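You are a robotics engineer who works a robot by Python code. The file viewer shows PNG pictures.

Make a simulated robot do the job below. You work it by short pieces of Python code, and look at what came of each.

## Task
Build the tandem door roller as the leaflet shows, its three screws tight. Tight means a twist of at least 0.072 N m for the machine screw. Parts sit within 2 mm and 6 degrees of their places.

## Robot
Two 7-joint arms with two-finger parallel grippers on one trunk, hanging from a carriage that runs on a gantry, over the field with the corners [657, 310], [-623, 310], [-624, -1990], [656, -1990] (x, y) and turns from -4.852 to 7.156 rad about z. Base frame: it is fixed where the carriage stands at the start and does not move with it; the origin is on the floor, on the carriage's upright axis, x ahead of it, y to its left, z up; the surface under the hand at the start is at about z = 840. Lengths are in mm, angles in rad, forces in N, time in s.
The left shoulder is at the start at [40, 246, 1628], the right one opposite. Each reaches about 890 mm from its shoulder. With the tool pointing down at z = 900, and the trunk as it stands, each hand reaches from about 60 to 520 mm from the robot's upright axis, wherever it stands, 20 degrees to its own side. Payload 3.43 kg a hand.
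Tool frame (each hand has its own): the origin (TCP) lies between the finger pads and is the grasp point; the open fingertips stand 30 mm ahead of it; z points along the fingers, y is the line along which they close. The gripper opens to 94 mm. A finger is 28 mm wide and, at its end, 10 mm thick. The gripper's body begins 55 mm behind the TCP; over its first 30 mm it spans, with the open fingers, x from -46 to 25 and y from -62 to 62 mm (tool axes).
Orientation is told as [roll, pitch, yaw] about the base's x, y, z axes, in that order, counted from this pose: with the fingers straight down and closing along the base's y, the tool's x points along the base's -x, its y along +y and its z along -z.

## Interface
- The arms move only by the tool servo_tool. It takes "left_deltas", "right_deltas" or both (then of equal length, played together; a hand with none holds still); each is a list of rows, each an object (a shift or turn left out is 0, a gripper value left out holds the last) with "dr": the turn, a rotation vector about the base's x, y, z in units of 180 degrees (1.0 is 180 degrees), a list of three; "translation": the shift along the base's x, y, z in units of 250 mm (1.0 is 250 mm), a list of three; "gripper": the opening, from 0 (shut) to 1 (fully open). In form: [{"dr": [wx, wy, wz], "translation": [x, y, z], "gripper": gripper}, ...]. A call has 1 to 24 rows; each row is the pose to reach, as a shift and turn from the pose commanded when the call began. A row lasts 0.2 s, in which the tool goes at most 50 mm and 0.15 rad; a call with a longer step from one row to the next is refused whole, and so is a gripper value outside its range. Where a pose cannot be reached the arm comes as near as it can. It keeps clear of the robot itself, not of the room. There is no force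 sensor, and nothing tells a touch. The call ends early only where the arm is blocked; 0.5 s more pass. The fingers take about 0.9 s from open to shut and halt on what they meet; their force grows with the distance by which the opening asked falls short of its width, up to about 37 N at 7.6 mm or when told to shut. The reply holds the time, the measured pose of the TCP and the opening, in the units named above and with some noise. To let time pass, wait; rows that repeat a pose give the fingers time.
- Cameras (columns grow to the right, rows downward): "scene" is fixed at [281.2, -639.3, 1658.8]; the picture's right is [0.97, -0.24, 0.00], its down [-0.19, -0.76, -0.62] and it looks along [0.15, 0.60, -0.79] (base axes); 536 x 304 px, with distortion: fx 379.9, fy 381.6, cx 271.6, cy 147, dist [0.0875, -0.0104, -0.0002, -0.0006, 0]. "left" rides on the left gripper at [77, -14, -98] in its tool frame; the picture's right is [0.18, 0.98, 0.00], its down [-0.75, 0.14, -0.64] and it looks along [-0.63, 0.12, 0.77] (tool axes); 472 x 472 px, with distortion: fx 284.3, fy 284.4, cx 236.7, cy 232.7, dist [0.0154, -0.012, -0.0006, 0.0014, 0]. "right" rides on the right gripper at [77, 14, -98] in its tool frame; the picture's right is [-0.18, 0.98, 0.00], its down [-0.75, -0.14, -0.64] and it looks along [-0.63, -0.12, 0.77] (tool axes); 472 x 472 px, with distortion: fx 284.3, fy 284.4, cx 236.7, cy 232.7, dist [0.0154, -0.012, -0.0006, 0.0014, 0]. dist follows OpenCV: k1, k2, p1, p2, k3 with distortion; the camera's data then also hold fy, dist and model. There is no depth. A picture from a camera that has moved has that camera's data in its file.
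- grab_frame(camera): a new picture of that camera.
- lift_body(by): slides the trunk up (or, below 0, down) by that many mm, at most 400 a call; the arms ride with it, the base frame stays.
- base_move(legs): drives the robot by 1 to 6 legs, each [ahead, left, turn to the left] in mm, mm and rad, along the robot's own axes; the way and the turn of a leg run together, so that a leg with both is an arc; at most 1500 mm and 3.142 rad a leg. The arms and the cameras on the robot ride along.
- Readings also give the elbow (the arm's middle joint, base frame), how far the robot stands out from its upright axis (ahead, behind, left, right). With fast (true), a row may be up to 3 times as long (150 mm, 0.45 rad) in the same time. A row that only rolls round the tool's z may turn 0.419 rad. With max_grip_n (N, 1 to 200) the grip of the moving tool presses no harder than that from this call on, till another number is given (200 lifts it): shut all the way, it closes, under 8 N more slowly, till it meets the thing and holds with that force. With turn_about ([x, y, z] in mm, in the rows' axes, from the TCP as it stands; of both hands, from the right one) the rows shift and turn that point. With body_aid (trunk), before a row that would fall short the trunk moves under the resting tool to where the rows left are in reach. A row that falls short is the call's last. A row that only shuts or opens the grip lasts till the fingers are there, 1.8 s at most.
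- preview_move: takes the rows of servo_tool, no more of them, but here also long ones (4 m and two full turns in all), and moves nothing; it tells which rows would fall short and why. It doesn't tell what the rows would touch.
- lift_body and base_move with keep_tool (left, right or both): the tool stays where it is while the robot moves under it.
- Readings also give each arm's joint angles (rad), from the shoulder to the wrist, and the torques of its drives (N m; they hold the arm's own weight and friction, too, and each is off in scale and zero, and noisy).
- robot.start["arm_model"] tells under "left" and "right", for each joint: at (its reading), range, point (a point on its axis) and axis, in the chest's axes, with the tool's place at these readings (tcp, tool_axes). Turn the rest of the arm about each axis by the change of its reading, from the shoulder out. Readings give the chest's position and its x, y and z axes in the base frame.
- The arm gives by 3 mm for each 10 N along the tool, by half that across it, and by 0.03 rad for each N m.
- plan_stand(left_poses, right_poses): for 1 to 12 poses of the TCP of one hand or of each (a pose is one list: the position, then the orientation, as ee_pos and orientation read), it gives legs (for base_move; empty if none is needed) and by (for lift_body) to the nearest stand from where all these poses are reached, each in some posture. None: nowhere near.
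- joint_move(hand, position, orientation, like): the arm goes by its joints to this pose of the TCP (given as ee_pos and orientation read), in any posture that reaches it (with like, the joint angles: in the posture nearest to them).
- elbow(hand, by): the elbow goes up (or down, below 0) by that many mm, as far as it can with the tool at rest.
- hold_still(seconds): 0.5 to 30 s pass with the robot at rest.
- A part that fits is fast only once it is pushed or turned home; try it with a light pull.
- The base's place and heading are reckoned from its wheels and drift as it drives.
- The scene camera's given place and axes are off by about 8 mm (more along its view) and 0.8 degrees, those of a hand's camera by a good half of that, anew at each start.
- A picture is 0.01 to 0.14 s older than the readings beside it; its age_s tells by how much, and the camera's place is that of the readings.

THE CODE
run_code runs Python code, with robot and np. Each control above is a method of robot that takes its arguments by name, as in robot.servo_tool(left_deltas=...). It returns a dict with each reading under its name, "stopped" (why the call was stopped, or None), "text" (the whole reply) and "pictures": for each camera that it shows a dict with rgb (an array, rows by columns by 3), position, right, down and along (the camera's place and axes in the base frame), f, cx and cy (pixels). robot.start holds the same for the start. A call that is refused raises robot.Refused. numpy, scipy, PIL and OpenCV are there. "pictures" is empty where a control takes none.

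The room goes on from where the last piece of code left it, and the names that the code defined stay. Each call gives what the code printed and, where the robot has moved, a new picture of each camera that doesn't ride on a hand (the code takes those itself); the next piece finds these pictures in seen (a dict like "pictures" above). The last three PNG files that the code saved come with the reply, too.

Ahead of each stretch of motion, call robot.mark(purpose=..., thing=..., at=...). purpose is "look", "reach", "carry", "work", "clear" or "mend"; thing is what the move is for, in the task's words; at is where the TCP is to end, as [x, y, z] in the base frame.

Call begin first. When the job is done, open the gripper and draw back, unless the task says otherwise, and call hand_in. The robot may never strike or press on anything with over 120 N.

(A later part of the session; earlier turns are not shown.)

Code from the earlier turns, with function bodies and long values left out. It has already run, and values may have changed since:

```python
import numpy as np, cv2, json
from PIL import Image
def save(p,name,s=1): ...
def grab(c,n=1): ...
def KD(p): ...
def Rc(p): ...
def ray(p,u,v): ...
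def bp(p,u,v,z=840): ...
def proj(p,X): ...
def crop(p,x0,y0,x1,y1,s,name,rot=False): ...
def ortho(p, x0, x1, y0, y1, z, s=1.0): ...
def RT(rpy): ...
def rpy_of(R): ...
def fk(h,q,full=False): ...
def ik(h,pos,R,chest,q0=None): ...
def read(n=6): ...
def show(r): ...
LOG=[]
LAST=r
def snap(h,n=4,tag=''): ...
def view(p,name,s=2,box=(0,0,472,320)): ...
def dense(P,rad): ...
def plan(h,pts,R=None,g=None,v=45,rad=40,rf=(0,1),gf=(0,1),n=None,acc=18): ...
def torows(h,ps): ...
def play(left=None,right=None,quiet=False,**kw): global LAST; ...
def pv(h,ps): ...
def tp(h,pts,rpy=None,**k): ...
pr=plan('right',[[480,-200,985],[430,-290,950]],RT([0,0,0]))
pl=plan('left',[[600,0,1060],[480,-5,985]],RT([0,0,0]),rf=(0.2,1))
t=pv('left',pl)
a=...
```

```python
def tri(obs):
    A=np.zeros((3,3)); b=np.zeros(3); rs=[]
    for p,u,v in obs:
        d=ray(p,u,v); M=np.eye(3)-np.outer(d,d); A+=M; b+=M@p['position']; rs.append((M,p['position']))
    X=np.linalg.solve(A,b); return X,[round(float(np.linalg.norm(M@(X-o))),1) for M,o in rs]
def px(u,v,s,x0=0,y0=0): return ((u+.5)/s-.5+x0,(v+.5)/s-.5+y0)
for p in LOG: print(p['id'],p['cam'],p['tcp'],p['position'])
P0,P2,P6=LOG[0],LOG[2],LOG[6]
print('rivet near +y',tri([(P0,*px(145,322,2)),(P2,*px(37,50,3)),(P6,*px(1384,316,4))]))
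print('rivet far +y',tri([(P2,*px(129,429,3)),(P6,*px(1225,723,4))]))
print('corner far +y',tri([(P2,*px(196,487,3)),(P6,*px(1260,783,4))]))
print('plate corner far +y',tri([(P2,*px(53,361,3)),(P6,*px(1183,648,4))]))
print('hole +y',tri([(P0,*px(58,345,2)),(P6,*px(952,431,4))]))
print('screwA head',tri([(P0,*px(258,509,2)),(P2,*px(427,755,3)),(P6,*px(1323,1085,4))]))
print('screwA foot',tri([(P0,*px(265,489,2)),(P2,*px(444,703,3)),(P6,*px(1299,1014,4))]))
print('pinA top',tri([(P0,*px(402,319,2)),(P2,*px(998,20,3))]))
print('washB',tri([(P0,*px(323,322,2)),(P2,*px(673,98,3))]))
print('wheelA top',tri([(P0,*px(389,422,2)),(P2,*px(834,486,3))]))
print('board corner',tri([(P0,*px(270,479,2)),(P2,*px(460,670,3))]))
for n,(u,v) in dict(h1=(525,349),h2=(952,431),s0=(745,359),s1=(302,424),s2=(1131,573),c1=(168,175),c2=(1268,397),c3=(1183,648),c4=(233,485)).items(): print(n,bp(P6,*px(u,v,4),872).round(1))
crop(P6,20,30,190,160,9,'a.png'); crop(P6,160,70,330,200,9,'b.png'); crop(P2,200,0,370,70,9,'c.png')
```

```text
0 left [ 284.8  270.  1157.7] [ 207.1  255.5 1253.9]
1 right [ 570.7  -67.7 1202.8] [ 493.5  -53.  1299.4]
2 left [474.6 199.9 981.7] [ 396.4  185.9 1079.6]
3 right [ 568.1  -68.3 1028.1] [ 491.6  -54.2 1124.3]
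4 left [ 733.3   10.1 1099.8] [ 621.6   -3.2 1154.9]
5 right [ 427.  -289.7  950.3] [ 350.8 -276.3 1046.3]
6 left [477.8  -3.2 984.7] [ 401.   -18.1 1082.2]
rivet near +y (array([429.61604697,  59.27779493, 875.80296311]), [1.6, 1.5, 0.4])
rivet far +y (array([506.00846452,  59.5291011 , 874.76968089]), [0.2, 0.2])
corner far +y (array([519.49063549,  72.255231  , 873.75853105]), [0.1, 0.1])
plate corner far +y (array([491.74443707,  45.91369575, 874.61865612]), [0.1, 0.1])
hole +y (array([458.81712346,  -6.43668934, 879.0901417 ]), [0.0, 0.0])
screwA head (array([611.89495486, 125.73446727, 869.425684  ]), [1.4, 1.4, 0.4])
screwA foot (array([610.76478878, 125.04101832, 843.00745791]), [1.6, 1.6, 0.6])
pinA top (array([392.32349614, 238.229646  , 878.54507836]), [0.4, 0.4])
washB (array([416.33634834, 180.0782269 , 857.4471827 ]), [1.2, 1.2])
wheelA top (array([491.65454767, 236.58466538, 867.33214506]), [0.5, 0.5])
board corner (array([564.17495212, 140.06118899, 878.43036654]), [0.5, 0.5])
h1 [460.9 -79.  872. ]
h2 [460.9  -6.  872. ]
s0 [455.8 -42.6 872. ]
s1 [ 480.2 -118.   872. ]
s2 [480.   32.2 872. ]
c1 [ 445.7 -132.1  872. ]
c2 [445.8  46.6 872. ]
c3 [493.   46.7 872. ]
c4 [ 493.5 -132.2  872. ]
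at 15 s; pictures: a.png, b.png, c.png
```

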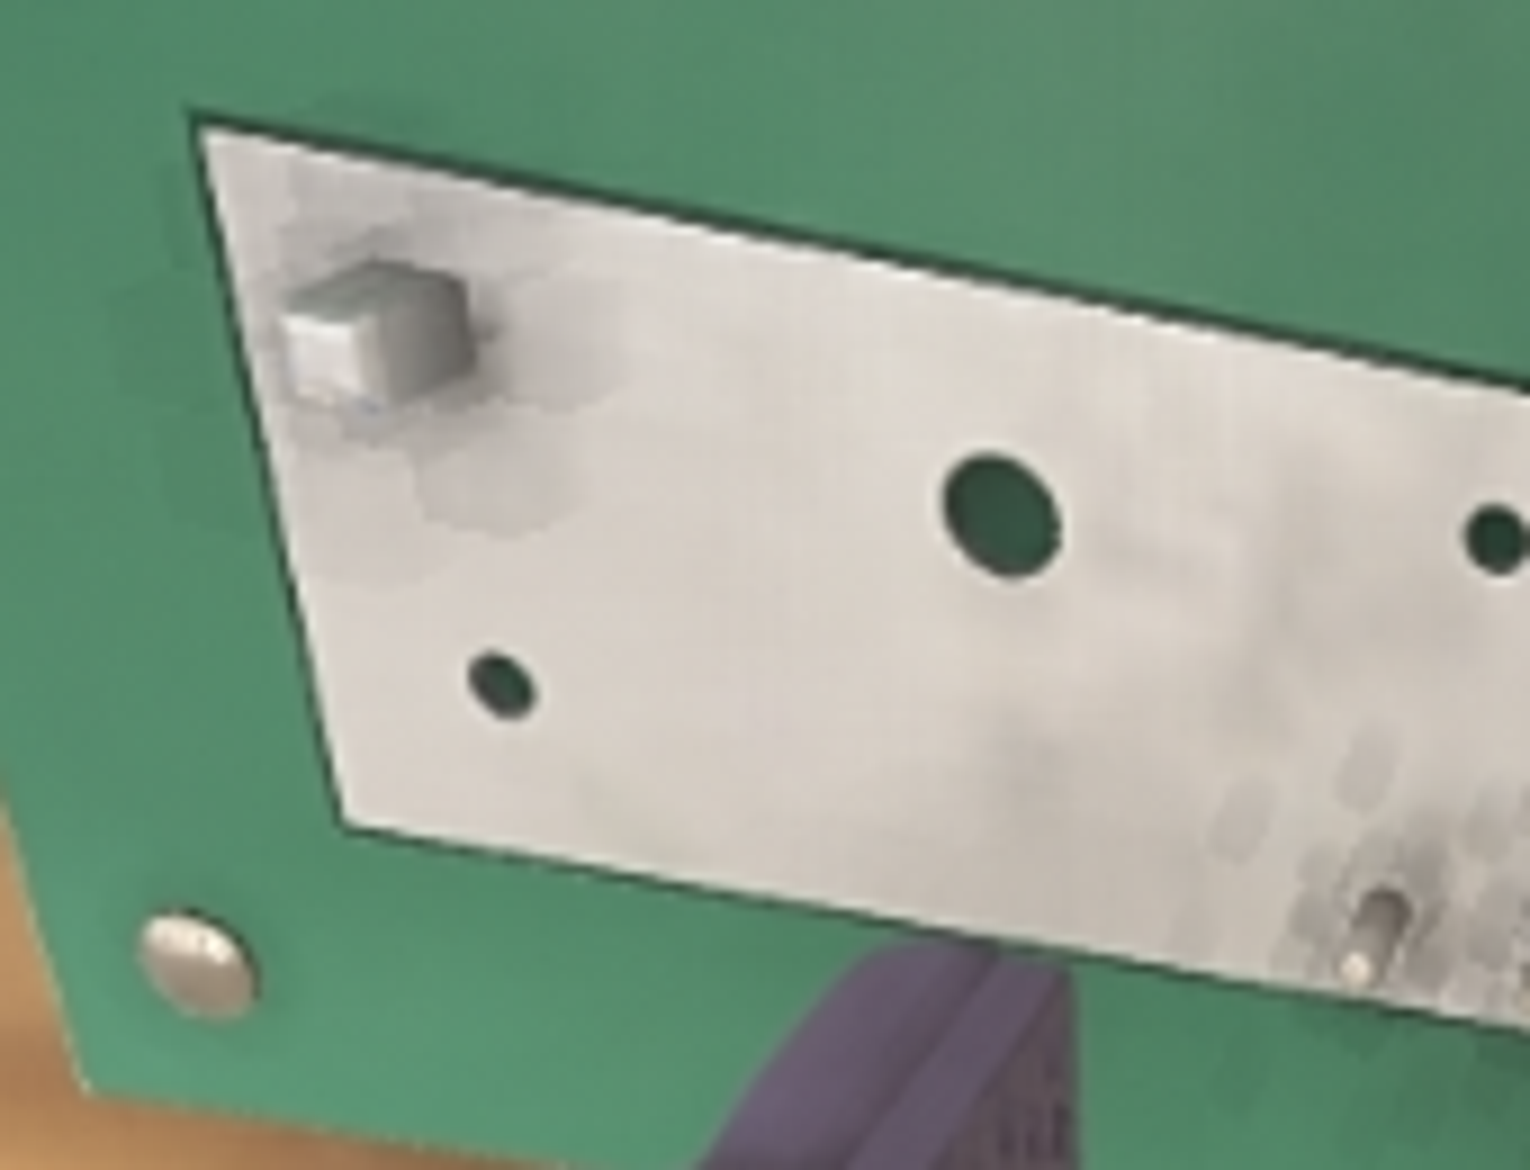

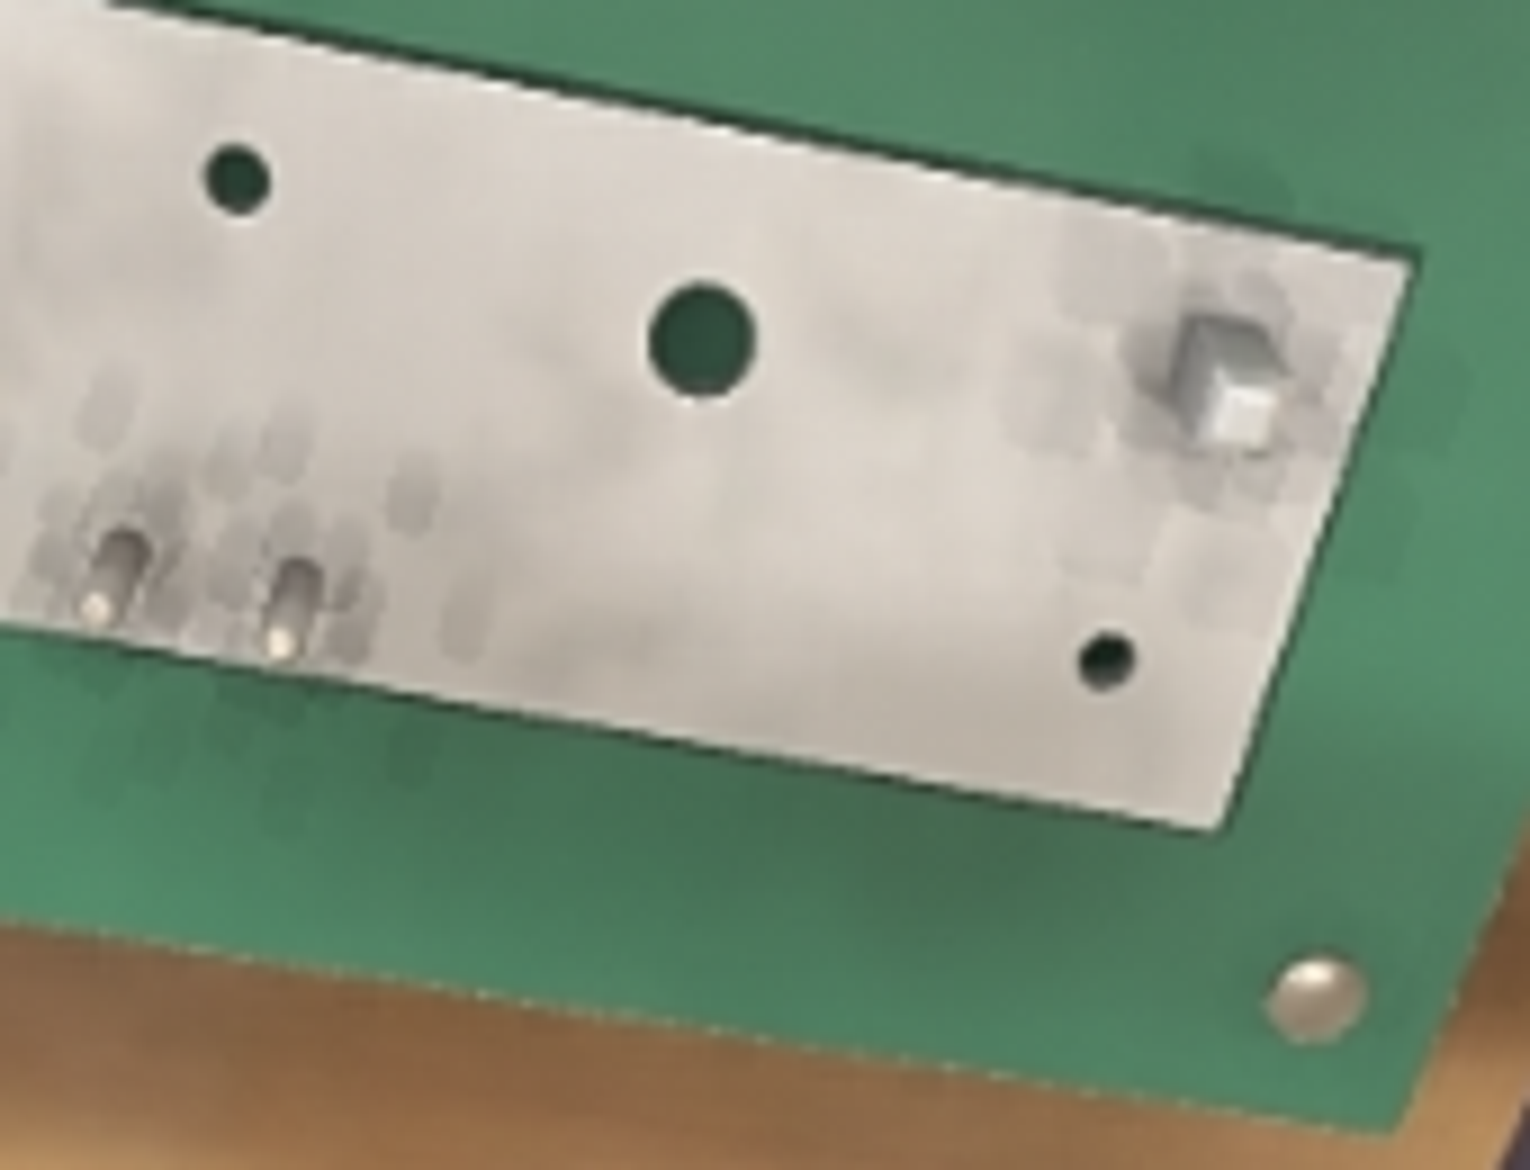

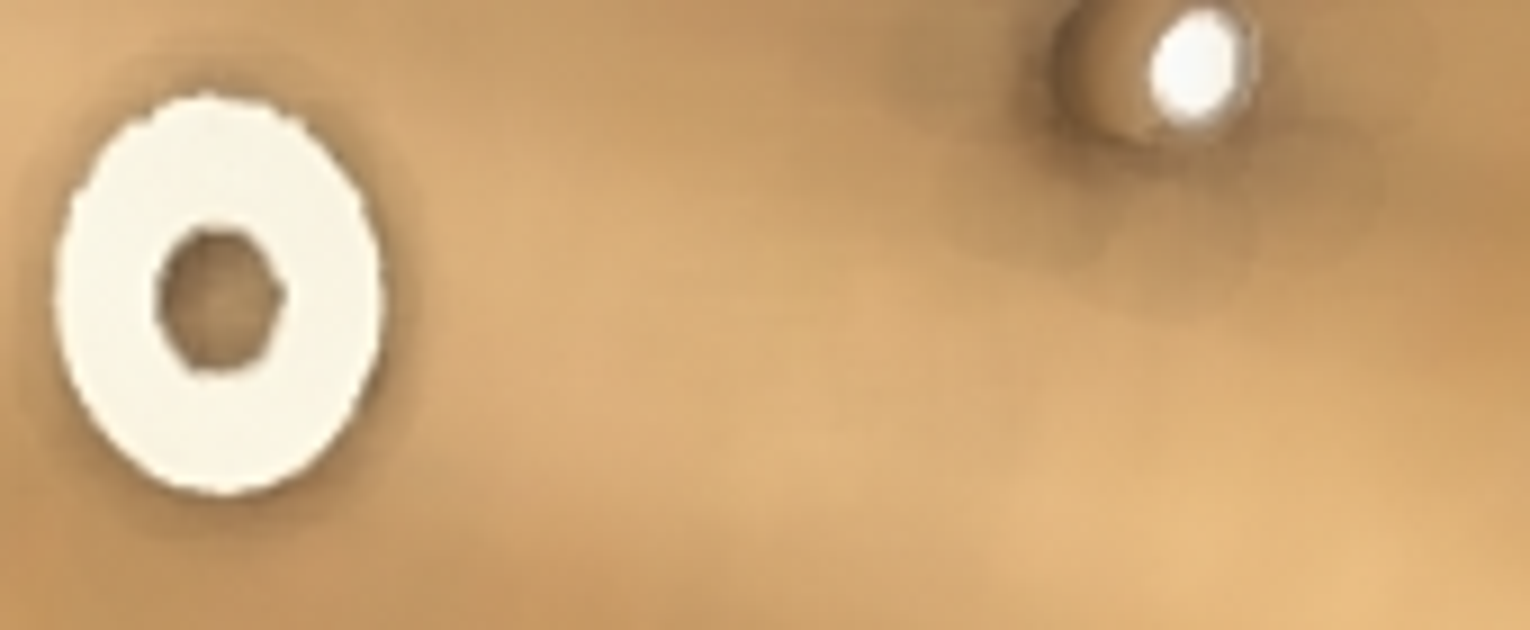

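```python
print(tp('left',[[435,115,965],[391,238,930],[391,238,880]],[0,0,0]))
print(tp('left',[[435,115,965],[391,238,930],[391,238,880]],[0,0,-.4]))
print(tp('left',[[435,115,965],[391,238,930],[391,238,880]],[0,0,.4]))
pl=plan('left',[[435,115,965]],RT([0,0,0]),g=0.7)
t=pv('left',pl); print(t)
if t=='every row is in reach':
    robot.mark(purpose='reach',thing='axle pin',at=[435,115,965])
    play(pl)
    a=snap('left'); view(a,'a.png',4)
```

```text
left : row 8, 9, 10 (row 8: the arm would meet the robot's body; short by 6.0 mm and 0.0 rad; alt; )
left : row 8, 9, 10 (row 8: the arm would meet the robot's body; short by 9.0 mm and 0.017 rad; alt; )
left : row 9, 10 (row 9: the arm would meet the robot's body; short by 26.0 mm and 0.035 rad; alt; )
every row is in reach
t17.8 left cmd [435. 115. 965.] err [-1.5 -0.8 -0.3] rot [0.002 0.    0.004] w 65.7 q [-0.494, 0.243, -0.36, 2.224, 0.258, -1.682, 0.182] chest 1451.8
at 18 s; pictures: scene, a.png
```

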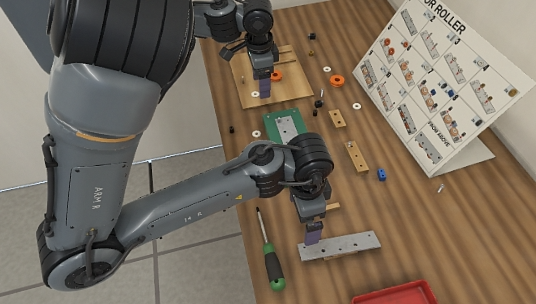

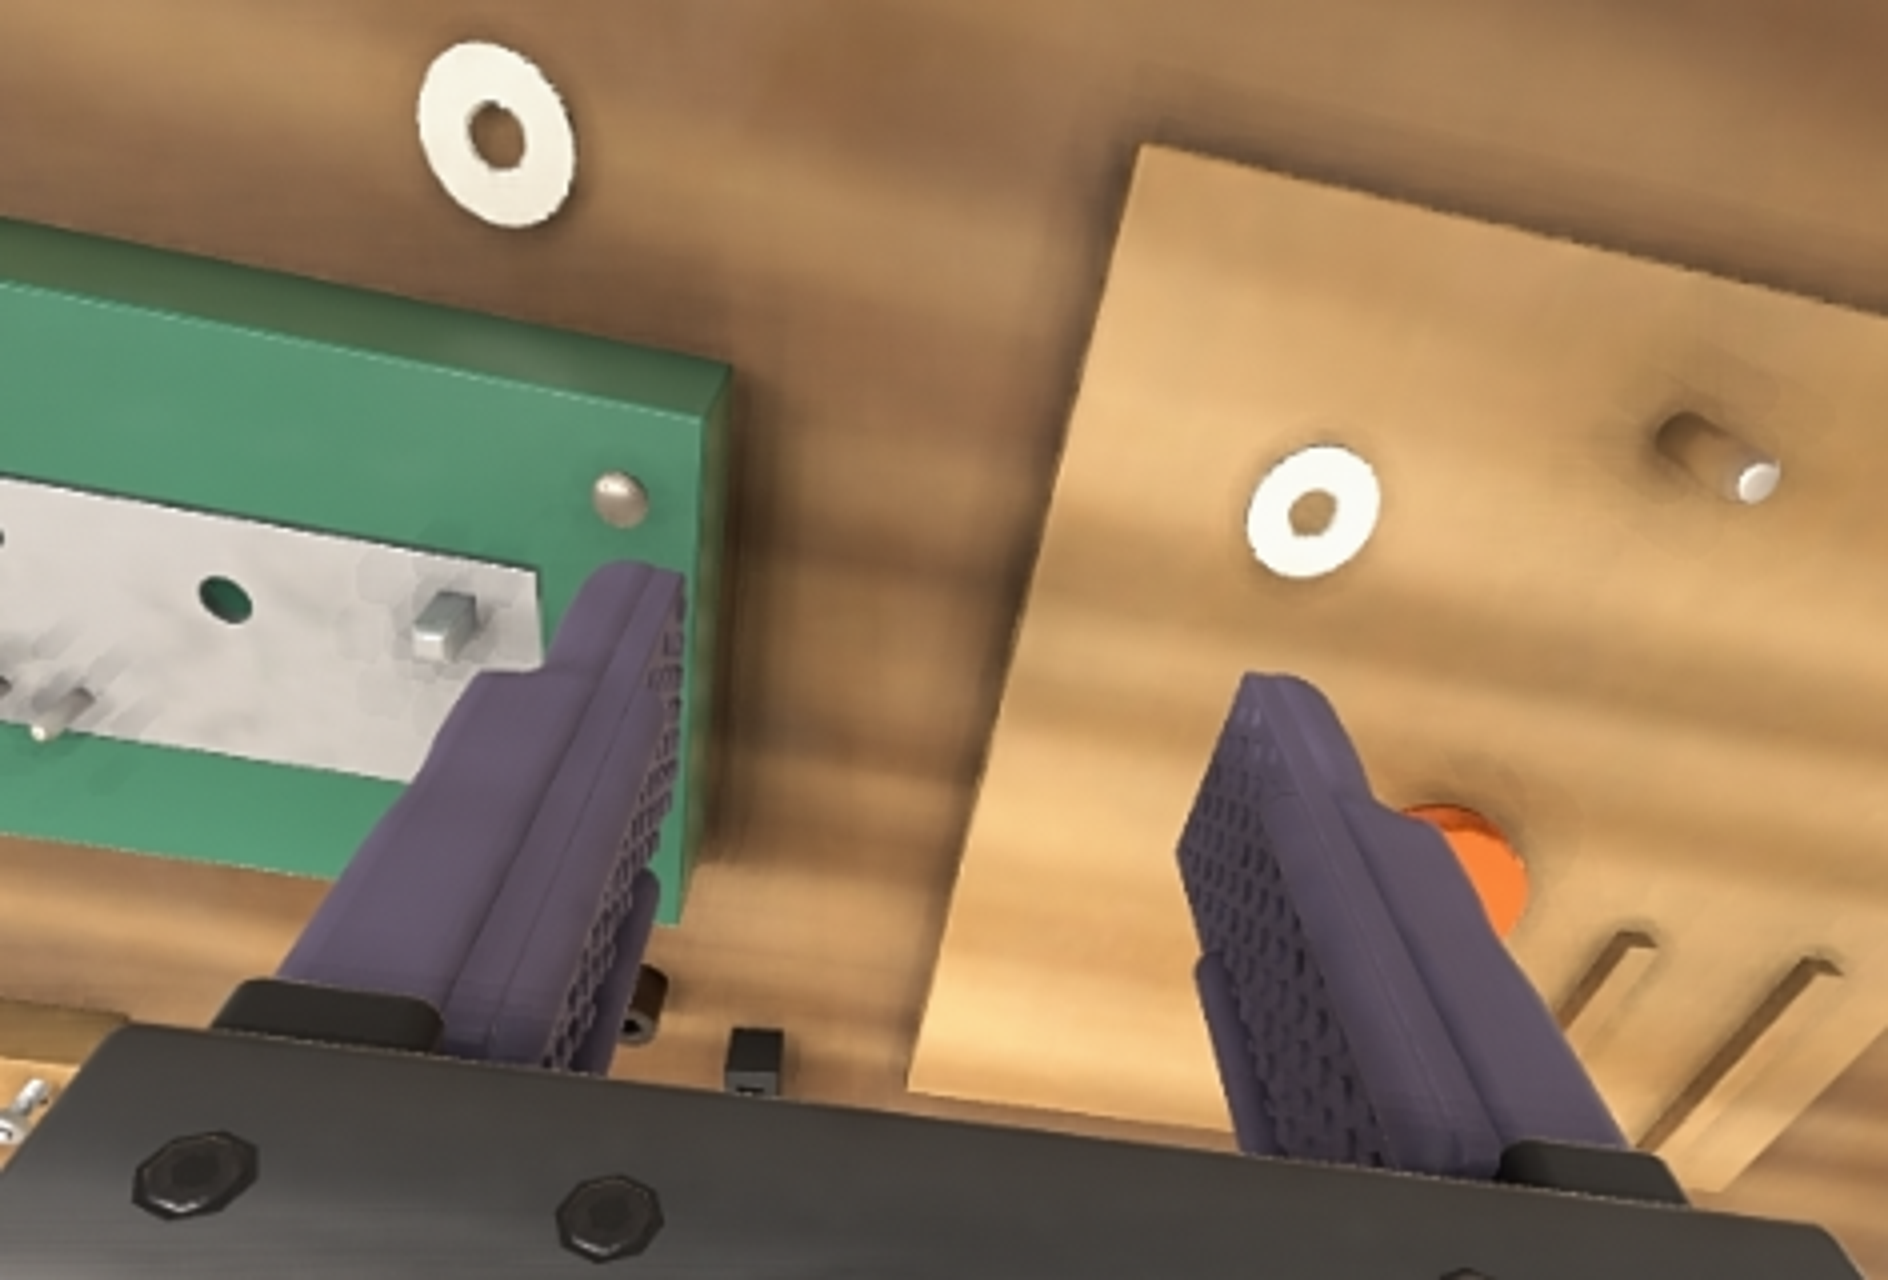

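```python
print(LAST['left_elbow'])
for yaw in [0,-.2,.2,-.8,-1.2]:
    print(yaw,tp('left',[[391,238,930],[391,238,882]],[0,0,yaw]))
for z in [950,930,910,900,890]: print(z,tp('left',[[391,238,z]],[0,0,0]))
print(tp('left',[[416,180,930],[416,180,875]],[0,0,0]))
print(tp('left',[[391,238,930],[391,238,882]],[0,0,0],v=15))
P7=LOG[7]
print('pinA top',tri([(P0,*px(402,319,2)),(P2,*px(998,20,3)),(P7,*px(1757,483,4))]))
print('washB',tri([(P0,*px(323,322,2)),(P2,*px(673,98,3)),(P7,*px(1313,512,4))]))
print('rivet',tri([(P6,*px(1384,316,4)),(P2,*px(37,50,3)),(P7,*px(620,498,4))]))
print('hole',tri([(P6,*px(952,431,4)),(P7,*px(226,599,4))]))
```

```text
[98.6, 248.6, 1146.6]
0 left : row 5, 6, 7 (row 5: the arm would meet the robot's body; short by 6.0 mm and 0.0 rad; alt; )
-0.2 left : row 5, 6, 7 (row 5: the arm would meet the robot's body; short by 8.0 mm and 0.017 rad; alt; )
0.2 left : row 5, 6, 7 (row 5: the arm would meet the robot's body; short by 3.0 mm and 0.0 rad; alt; )
-0.8 left : row 7, 8 (row 7: the arm would meet the robot's body; short by 19.0 mm and 0.087 rad; alt; )
-1.2 left : row 9, 10, 11 (row 9: the arm would meet the robot's body; short by 9.0 mm and 0.052 rad; alt; )
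950 every row is in reach
930 every row is in reach
910 every row is in reach
900 every row is in reach
890 every row is in reach
every row is in reach
left : row 12, 13 (row 12: the arm would meet the robot's body; short by 14.0 mm and 0.0 rad; alt; )
pinA top (array([392.06205236, 238.20815123, 877.68232309]), [0.5, 0.7, 0.9])
washB (array([416.36789388, 179.66341457, 855.12591366]), [1.3, 1.6, 1.3])
rivet (array([429.50099808,  59.84300085, 873.81913512]), [0.8, 0.0, 0.9])
hole (array([459.32537781,  -6.47853251, 874.87233133]), [0.8, 0.8])
at 18 s; pictures: scene
```

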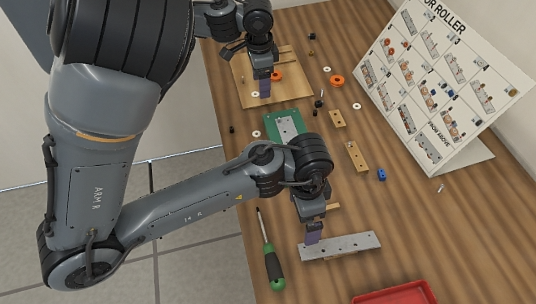

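```python
pl=plan('left',[[410,200,945],[393,238,925]],RT([0,0,0]),g=0.3)
t=pv('left',pl); print(t)
if t=='every row is in reach':
    robot.mark(purpose='reach',thing='axle pin',at=[393,238,925])
    play(pl)
    a=snap('left'); view(a,'a.png',4)
    print(LAST['left_elbow'],tp('left',[[393,238,882]],v=20))
```

```text
every row is in reach
t20.1 left cmd [393. 238. 925.] err [-1.4  1.3 -0.9] rot [0.002 0.    0.004] w 28.1 q [-0.639, -0.164, 0.185, 2.171, 0.363, -1.511, -0.599] chest 1452.0
[55.2, 127.6, 1166.8] left : row 3, 4 (row 3: the arm would meet the robot's body; short by 15.0 mm and 0.0 rad; alt; )
at 20 s; pictures: scene, a.png
```

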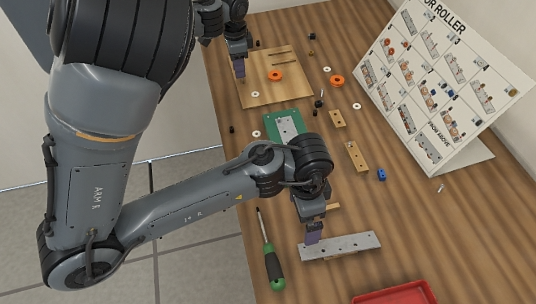

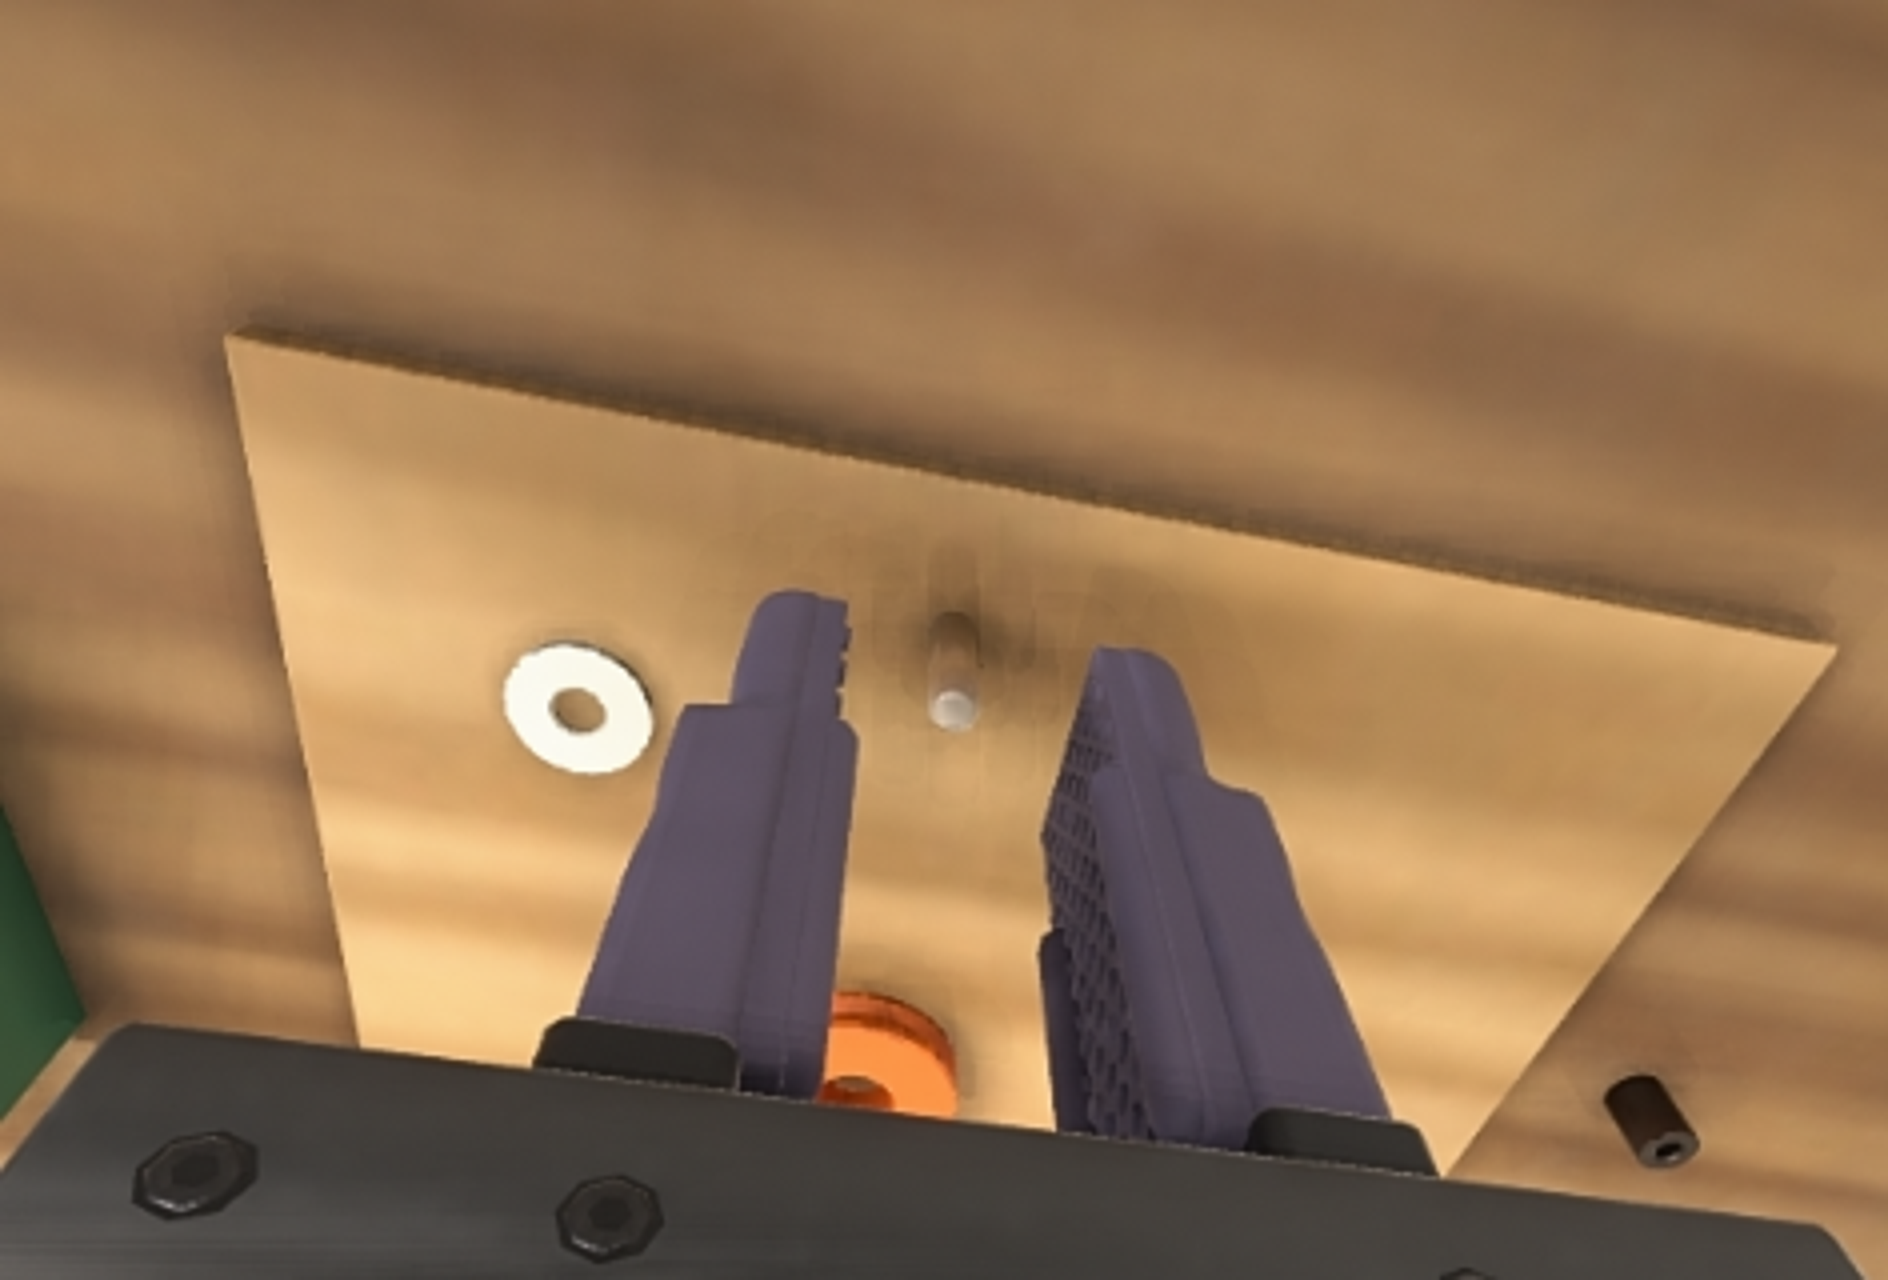

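```python
def orthon(M):
    U,_,Vt=np.linalg.svd(M); return U@Vt
NOM={}
for h in ['left','right']:
    ps=[p for p in LOG if p['cam']==h]
    NOM[h]=(np.mean([RT(p['rpy']).T@(p['position']-p['tcp']) for p in ps],0),orthon(np.mean([RT(p['rpy']).T@Rc(p) for p in ps],0)))
    print(h,NOM[h][0], [ (RT(p['rpy']).T@(p['position']-p['tcp'])).round(1) for p in ps])
def toolcam(p,mount):
    q=dict(p); q['position']=mount[0]; q['right'],q['down'],q['along']=mount[1].T; return q
P8=LOG[8]
for p in (P6,P7,P8):
    q=toolcam(p,NOM['left']); w=p['w']/2
    print(p['w'],((proj(q,[[14,w,30],[-14,w,30],[14,-w,30],[-14,-w,30]])+.5)*4-.5).round().tolist())
crop(P8,170,135,320,245,10,'a.png'); crop(P6,290,160,400,260,12,'b.png'); crop(P6,80,120,190,230,12,'c.png')
```

```text
left [ 77.89494748 -14.51952904 -97.29009713] [array([ 77.6, -14.3, -96.3]), array([ 78. , -14.4, -98. ]), array([ 76.7, -14. , -98.1]), array([ 76.7, -14.9, -97.6]), array([ 79.3, -14.1, -97.8]), array([ 79.1, -15.4, -96. ])]
right [ 76.60149788  14.03387075 -96.29720544] [array([ 77.2,  14.6, -96.6]), array([ 76.6,  13.6, -96.2]), array([ 76. ,  13.9, -96.1])]
93.9 [[1330.0, 737.0], [1252.0, 906.0], [578.0, 608.0], [582.0, 805.0]]
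65.7 [[1225.0, 719.0], [1157.0, 892.0], [698.0, 629.0], [689.0, 821.0]]
28.1 [[1080.0, 695.0], [1028.0, 873.0], [855.0, 656.0], [828.0, 842.0]]
at 20 s; pictures: a.png, b.png, c.png
```

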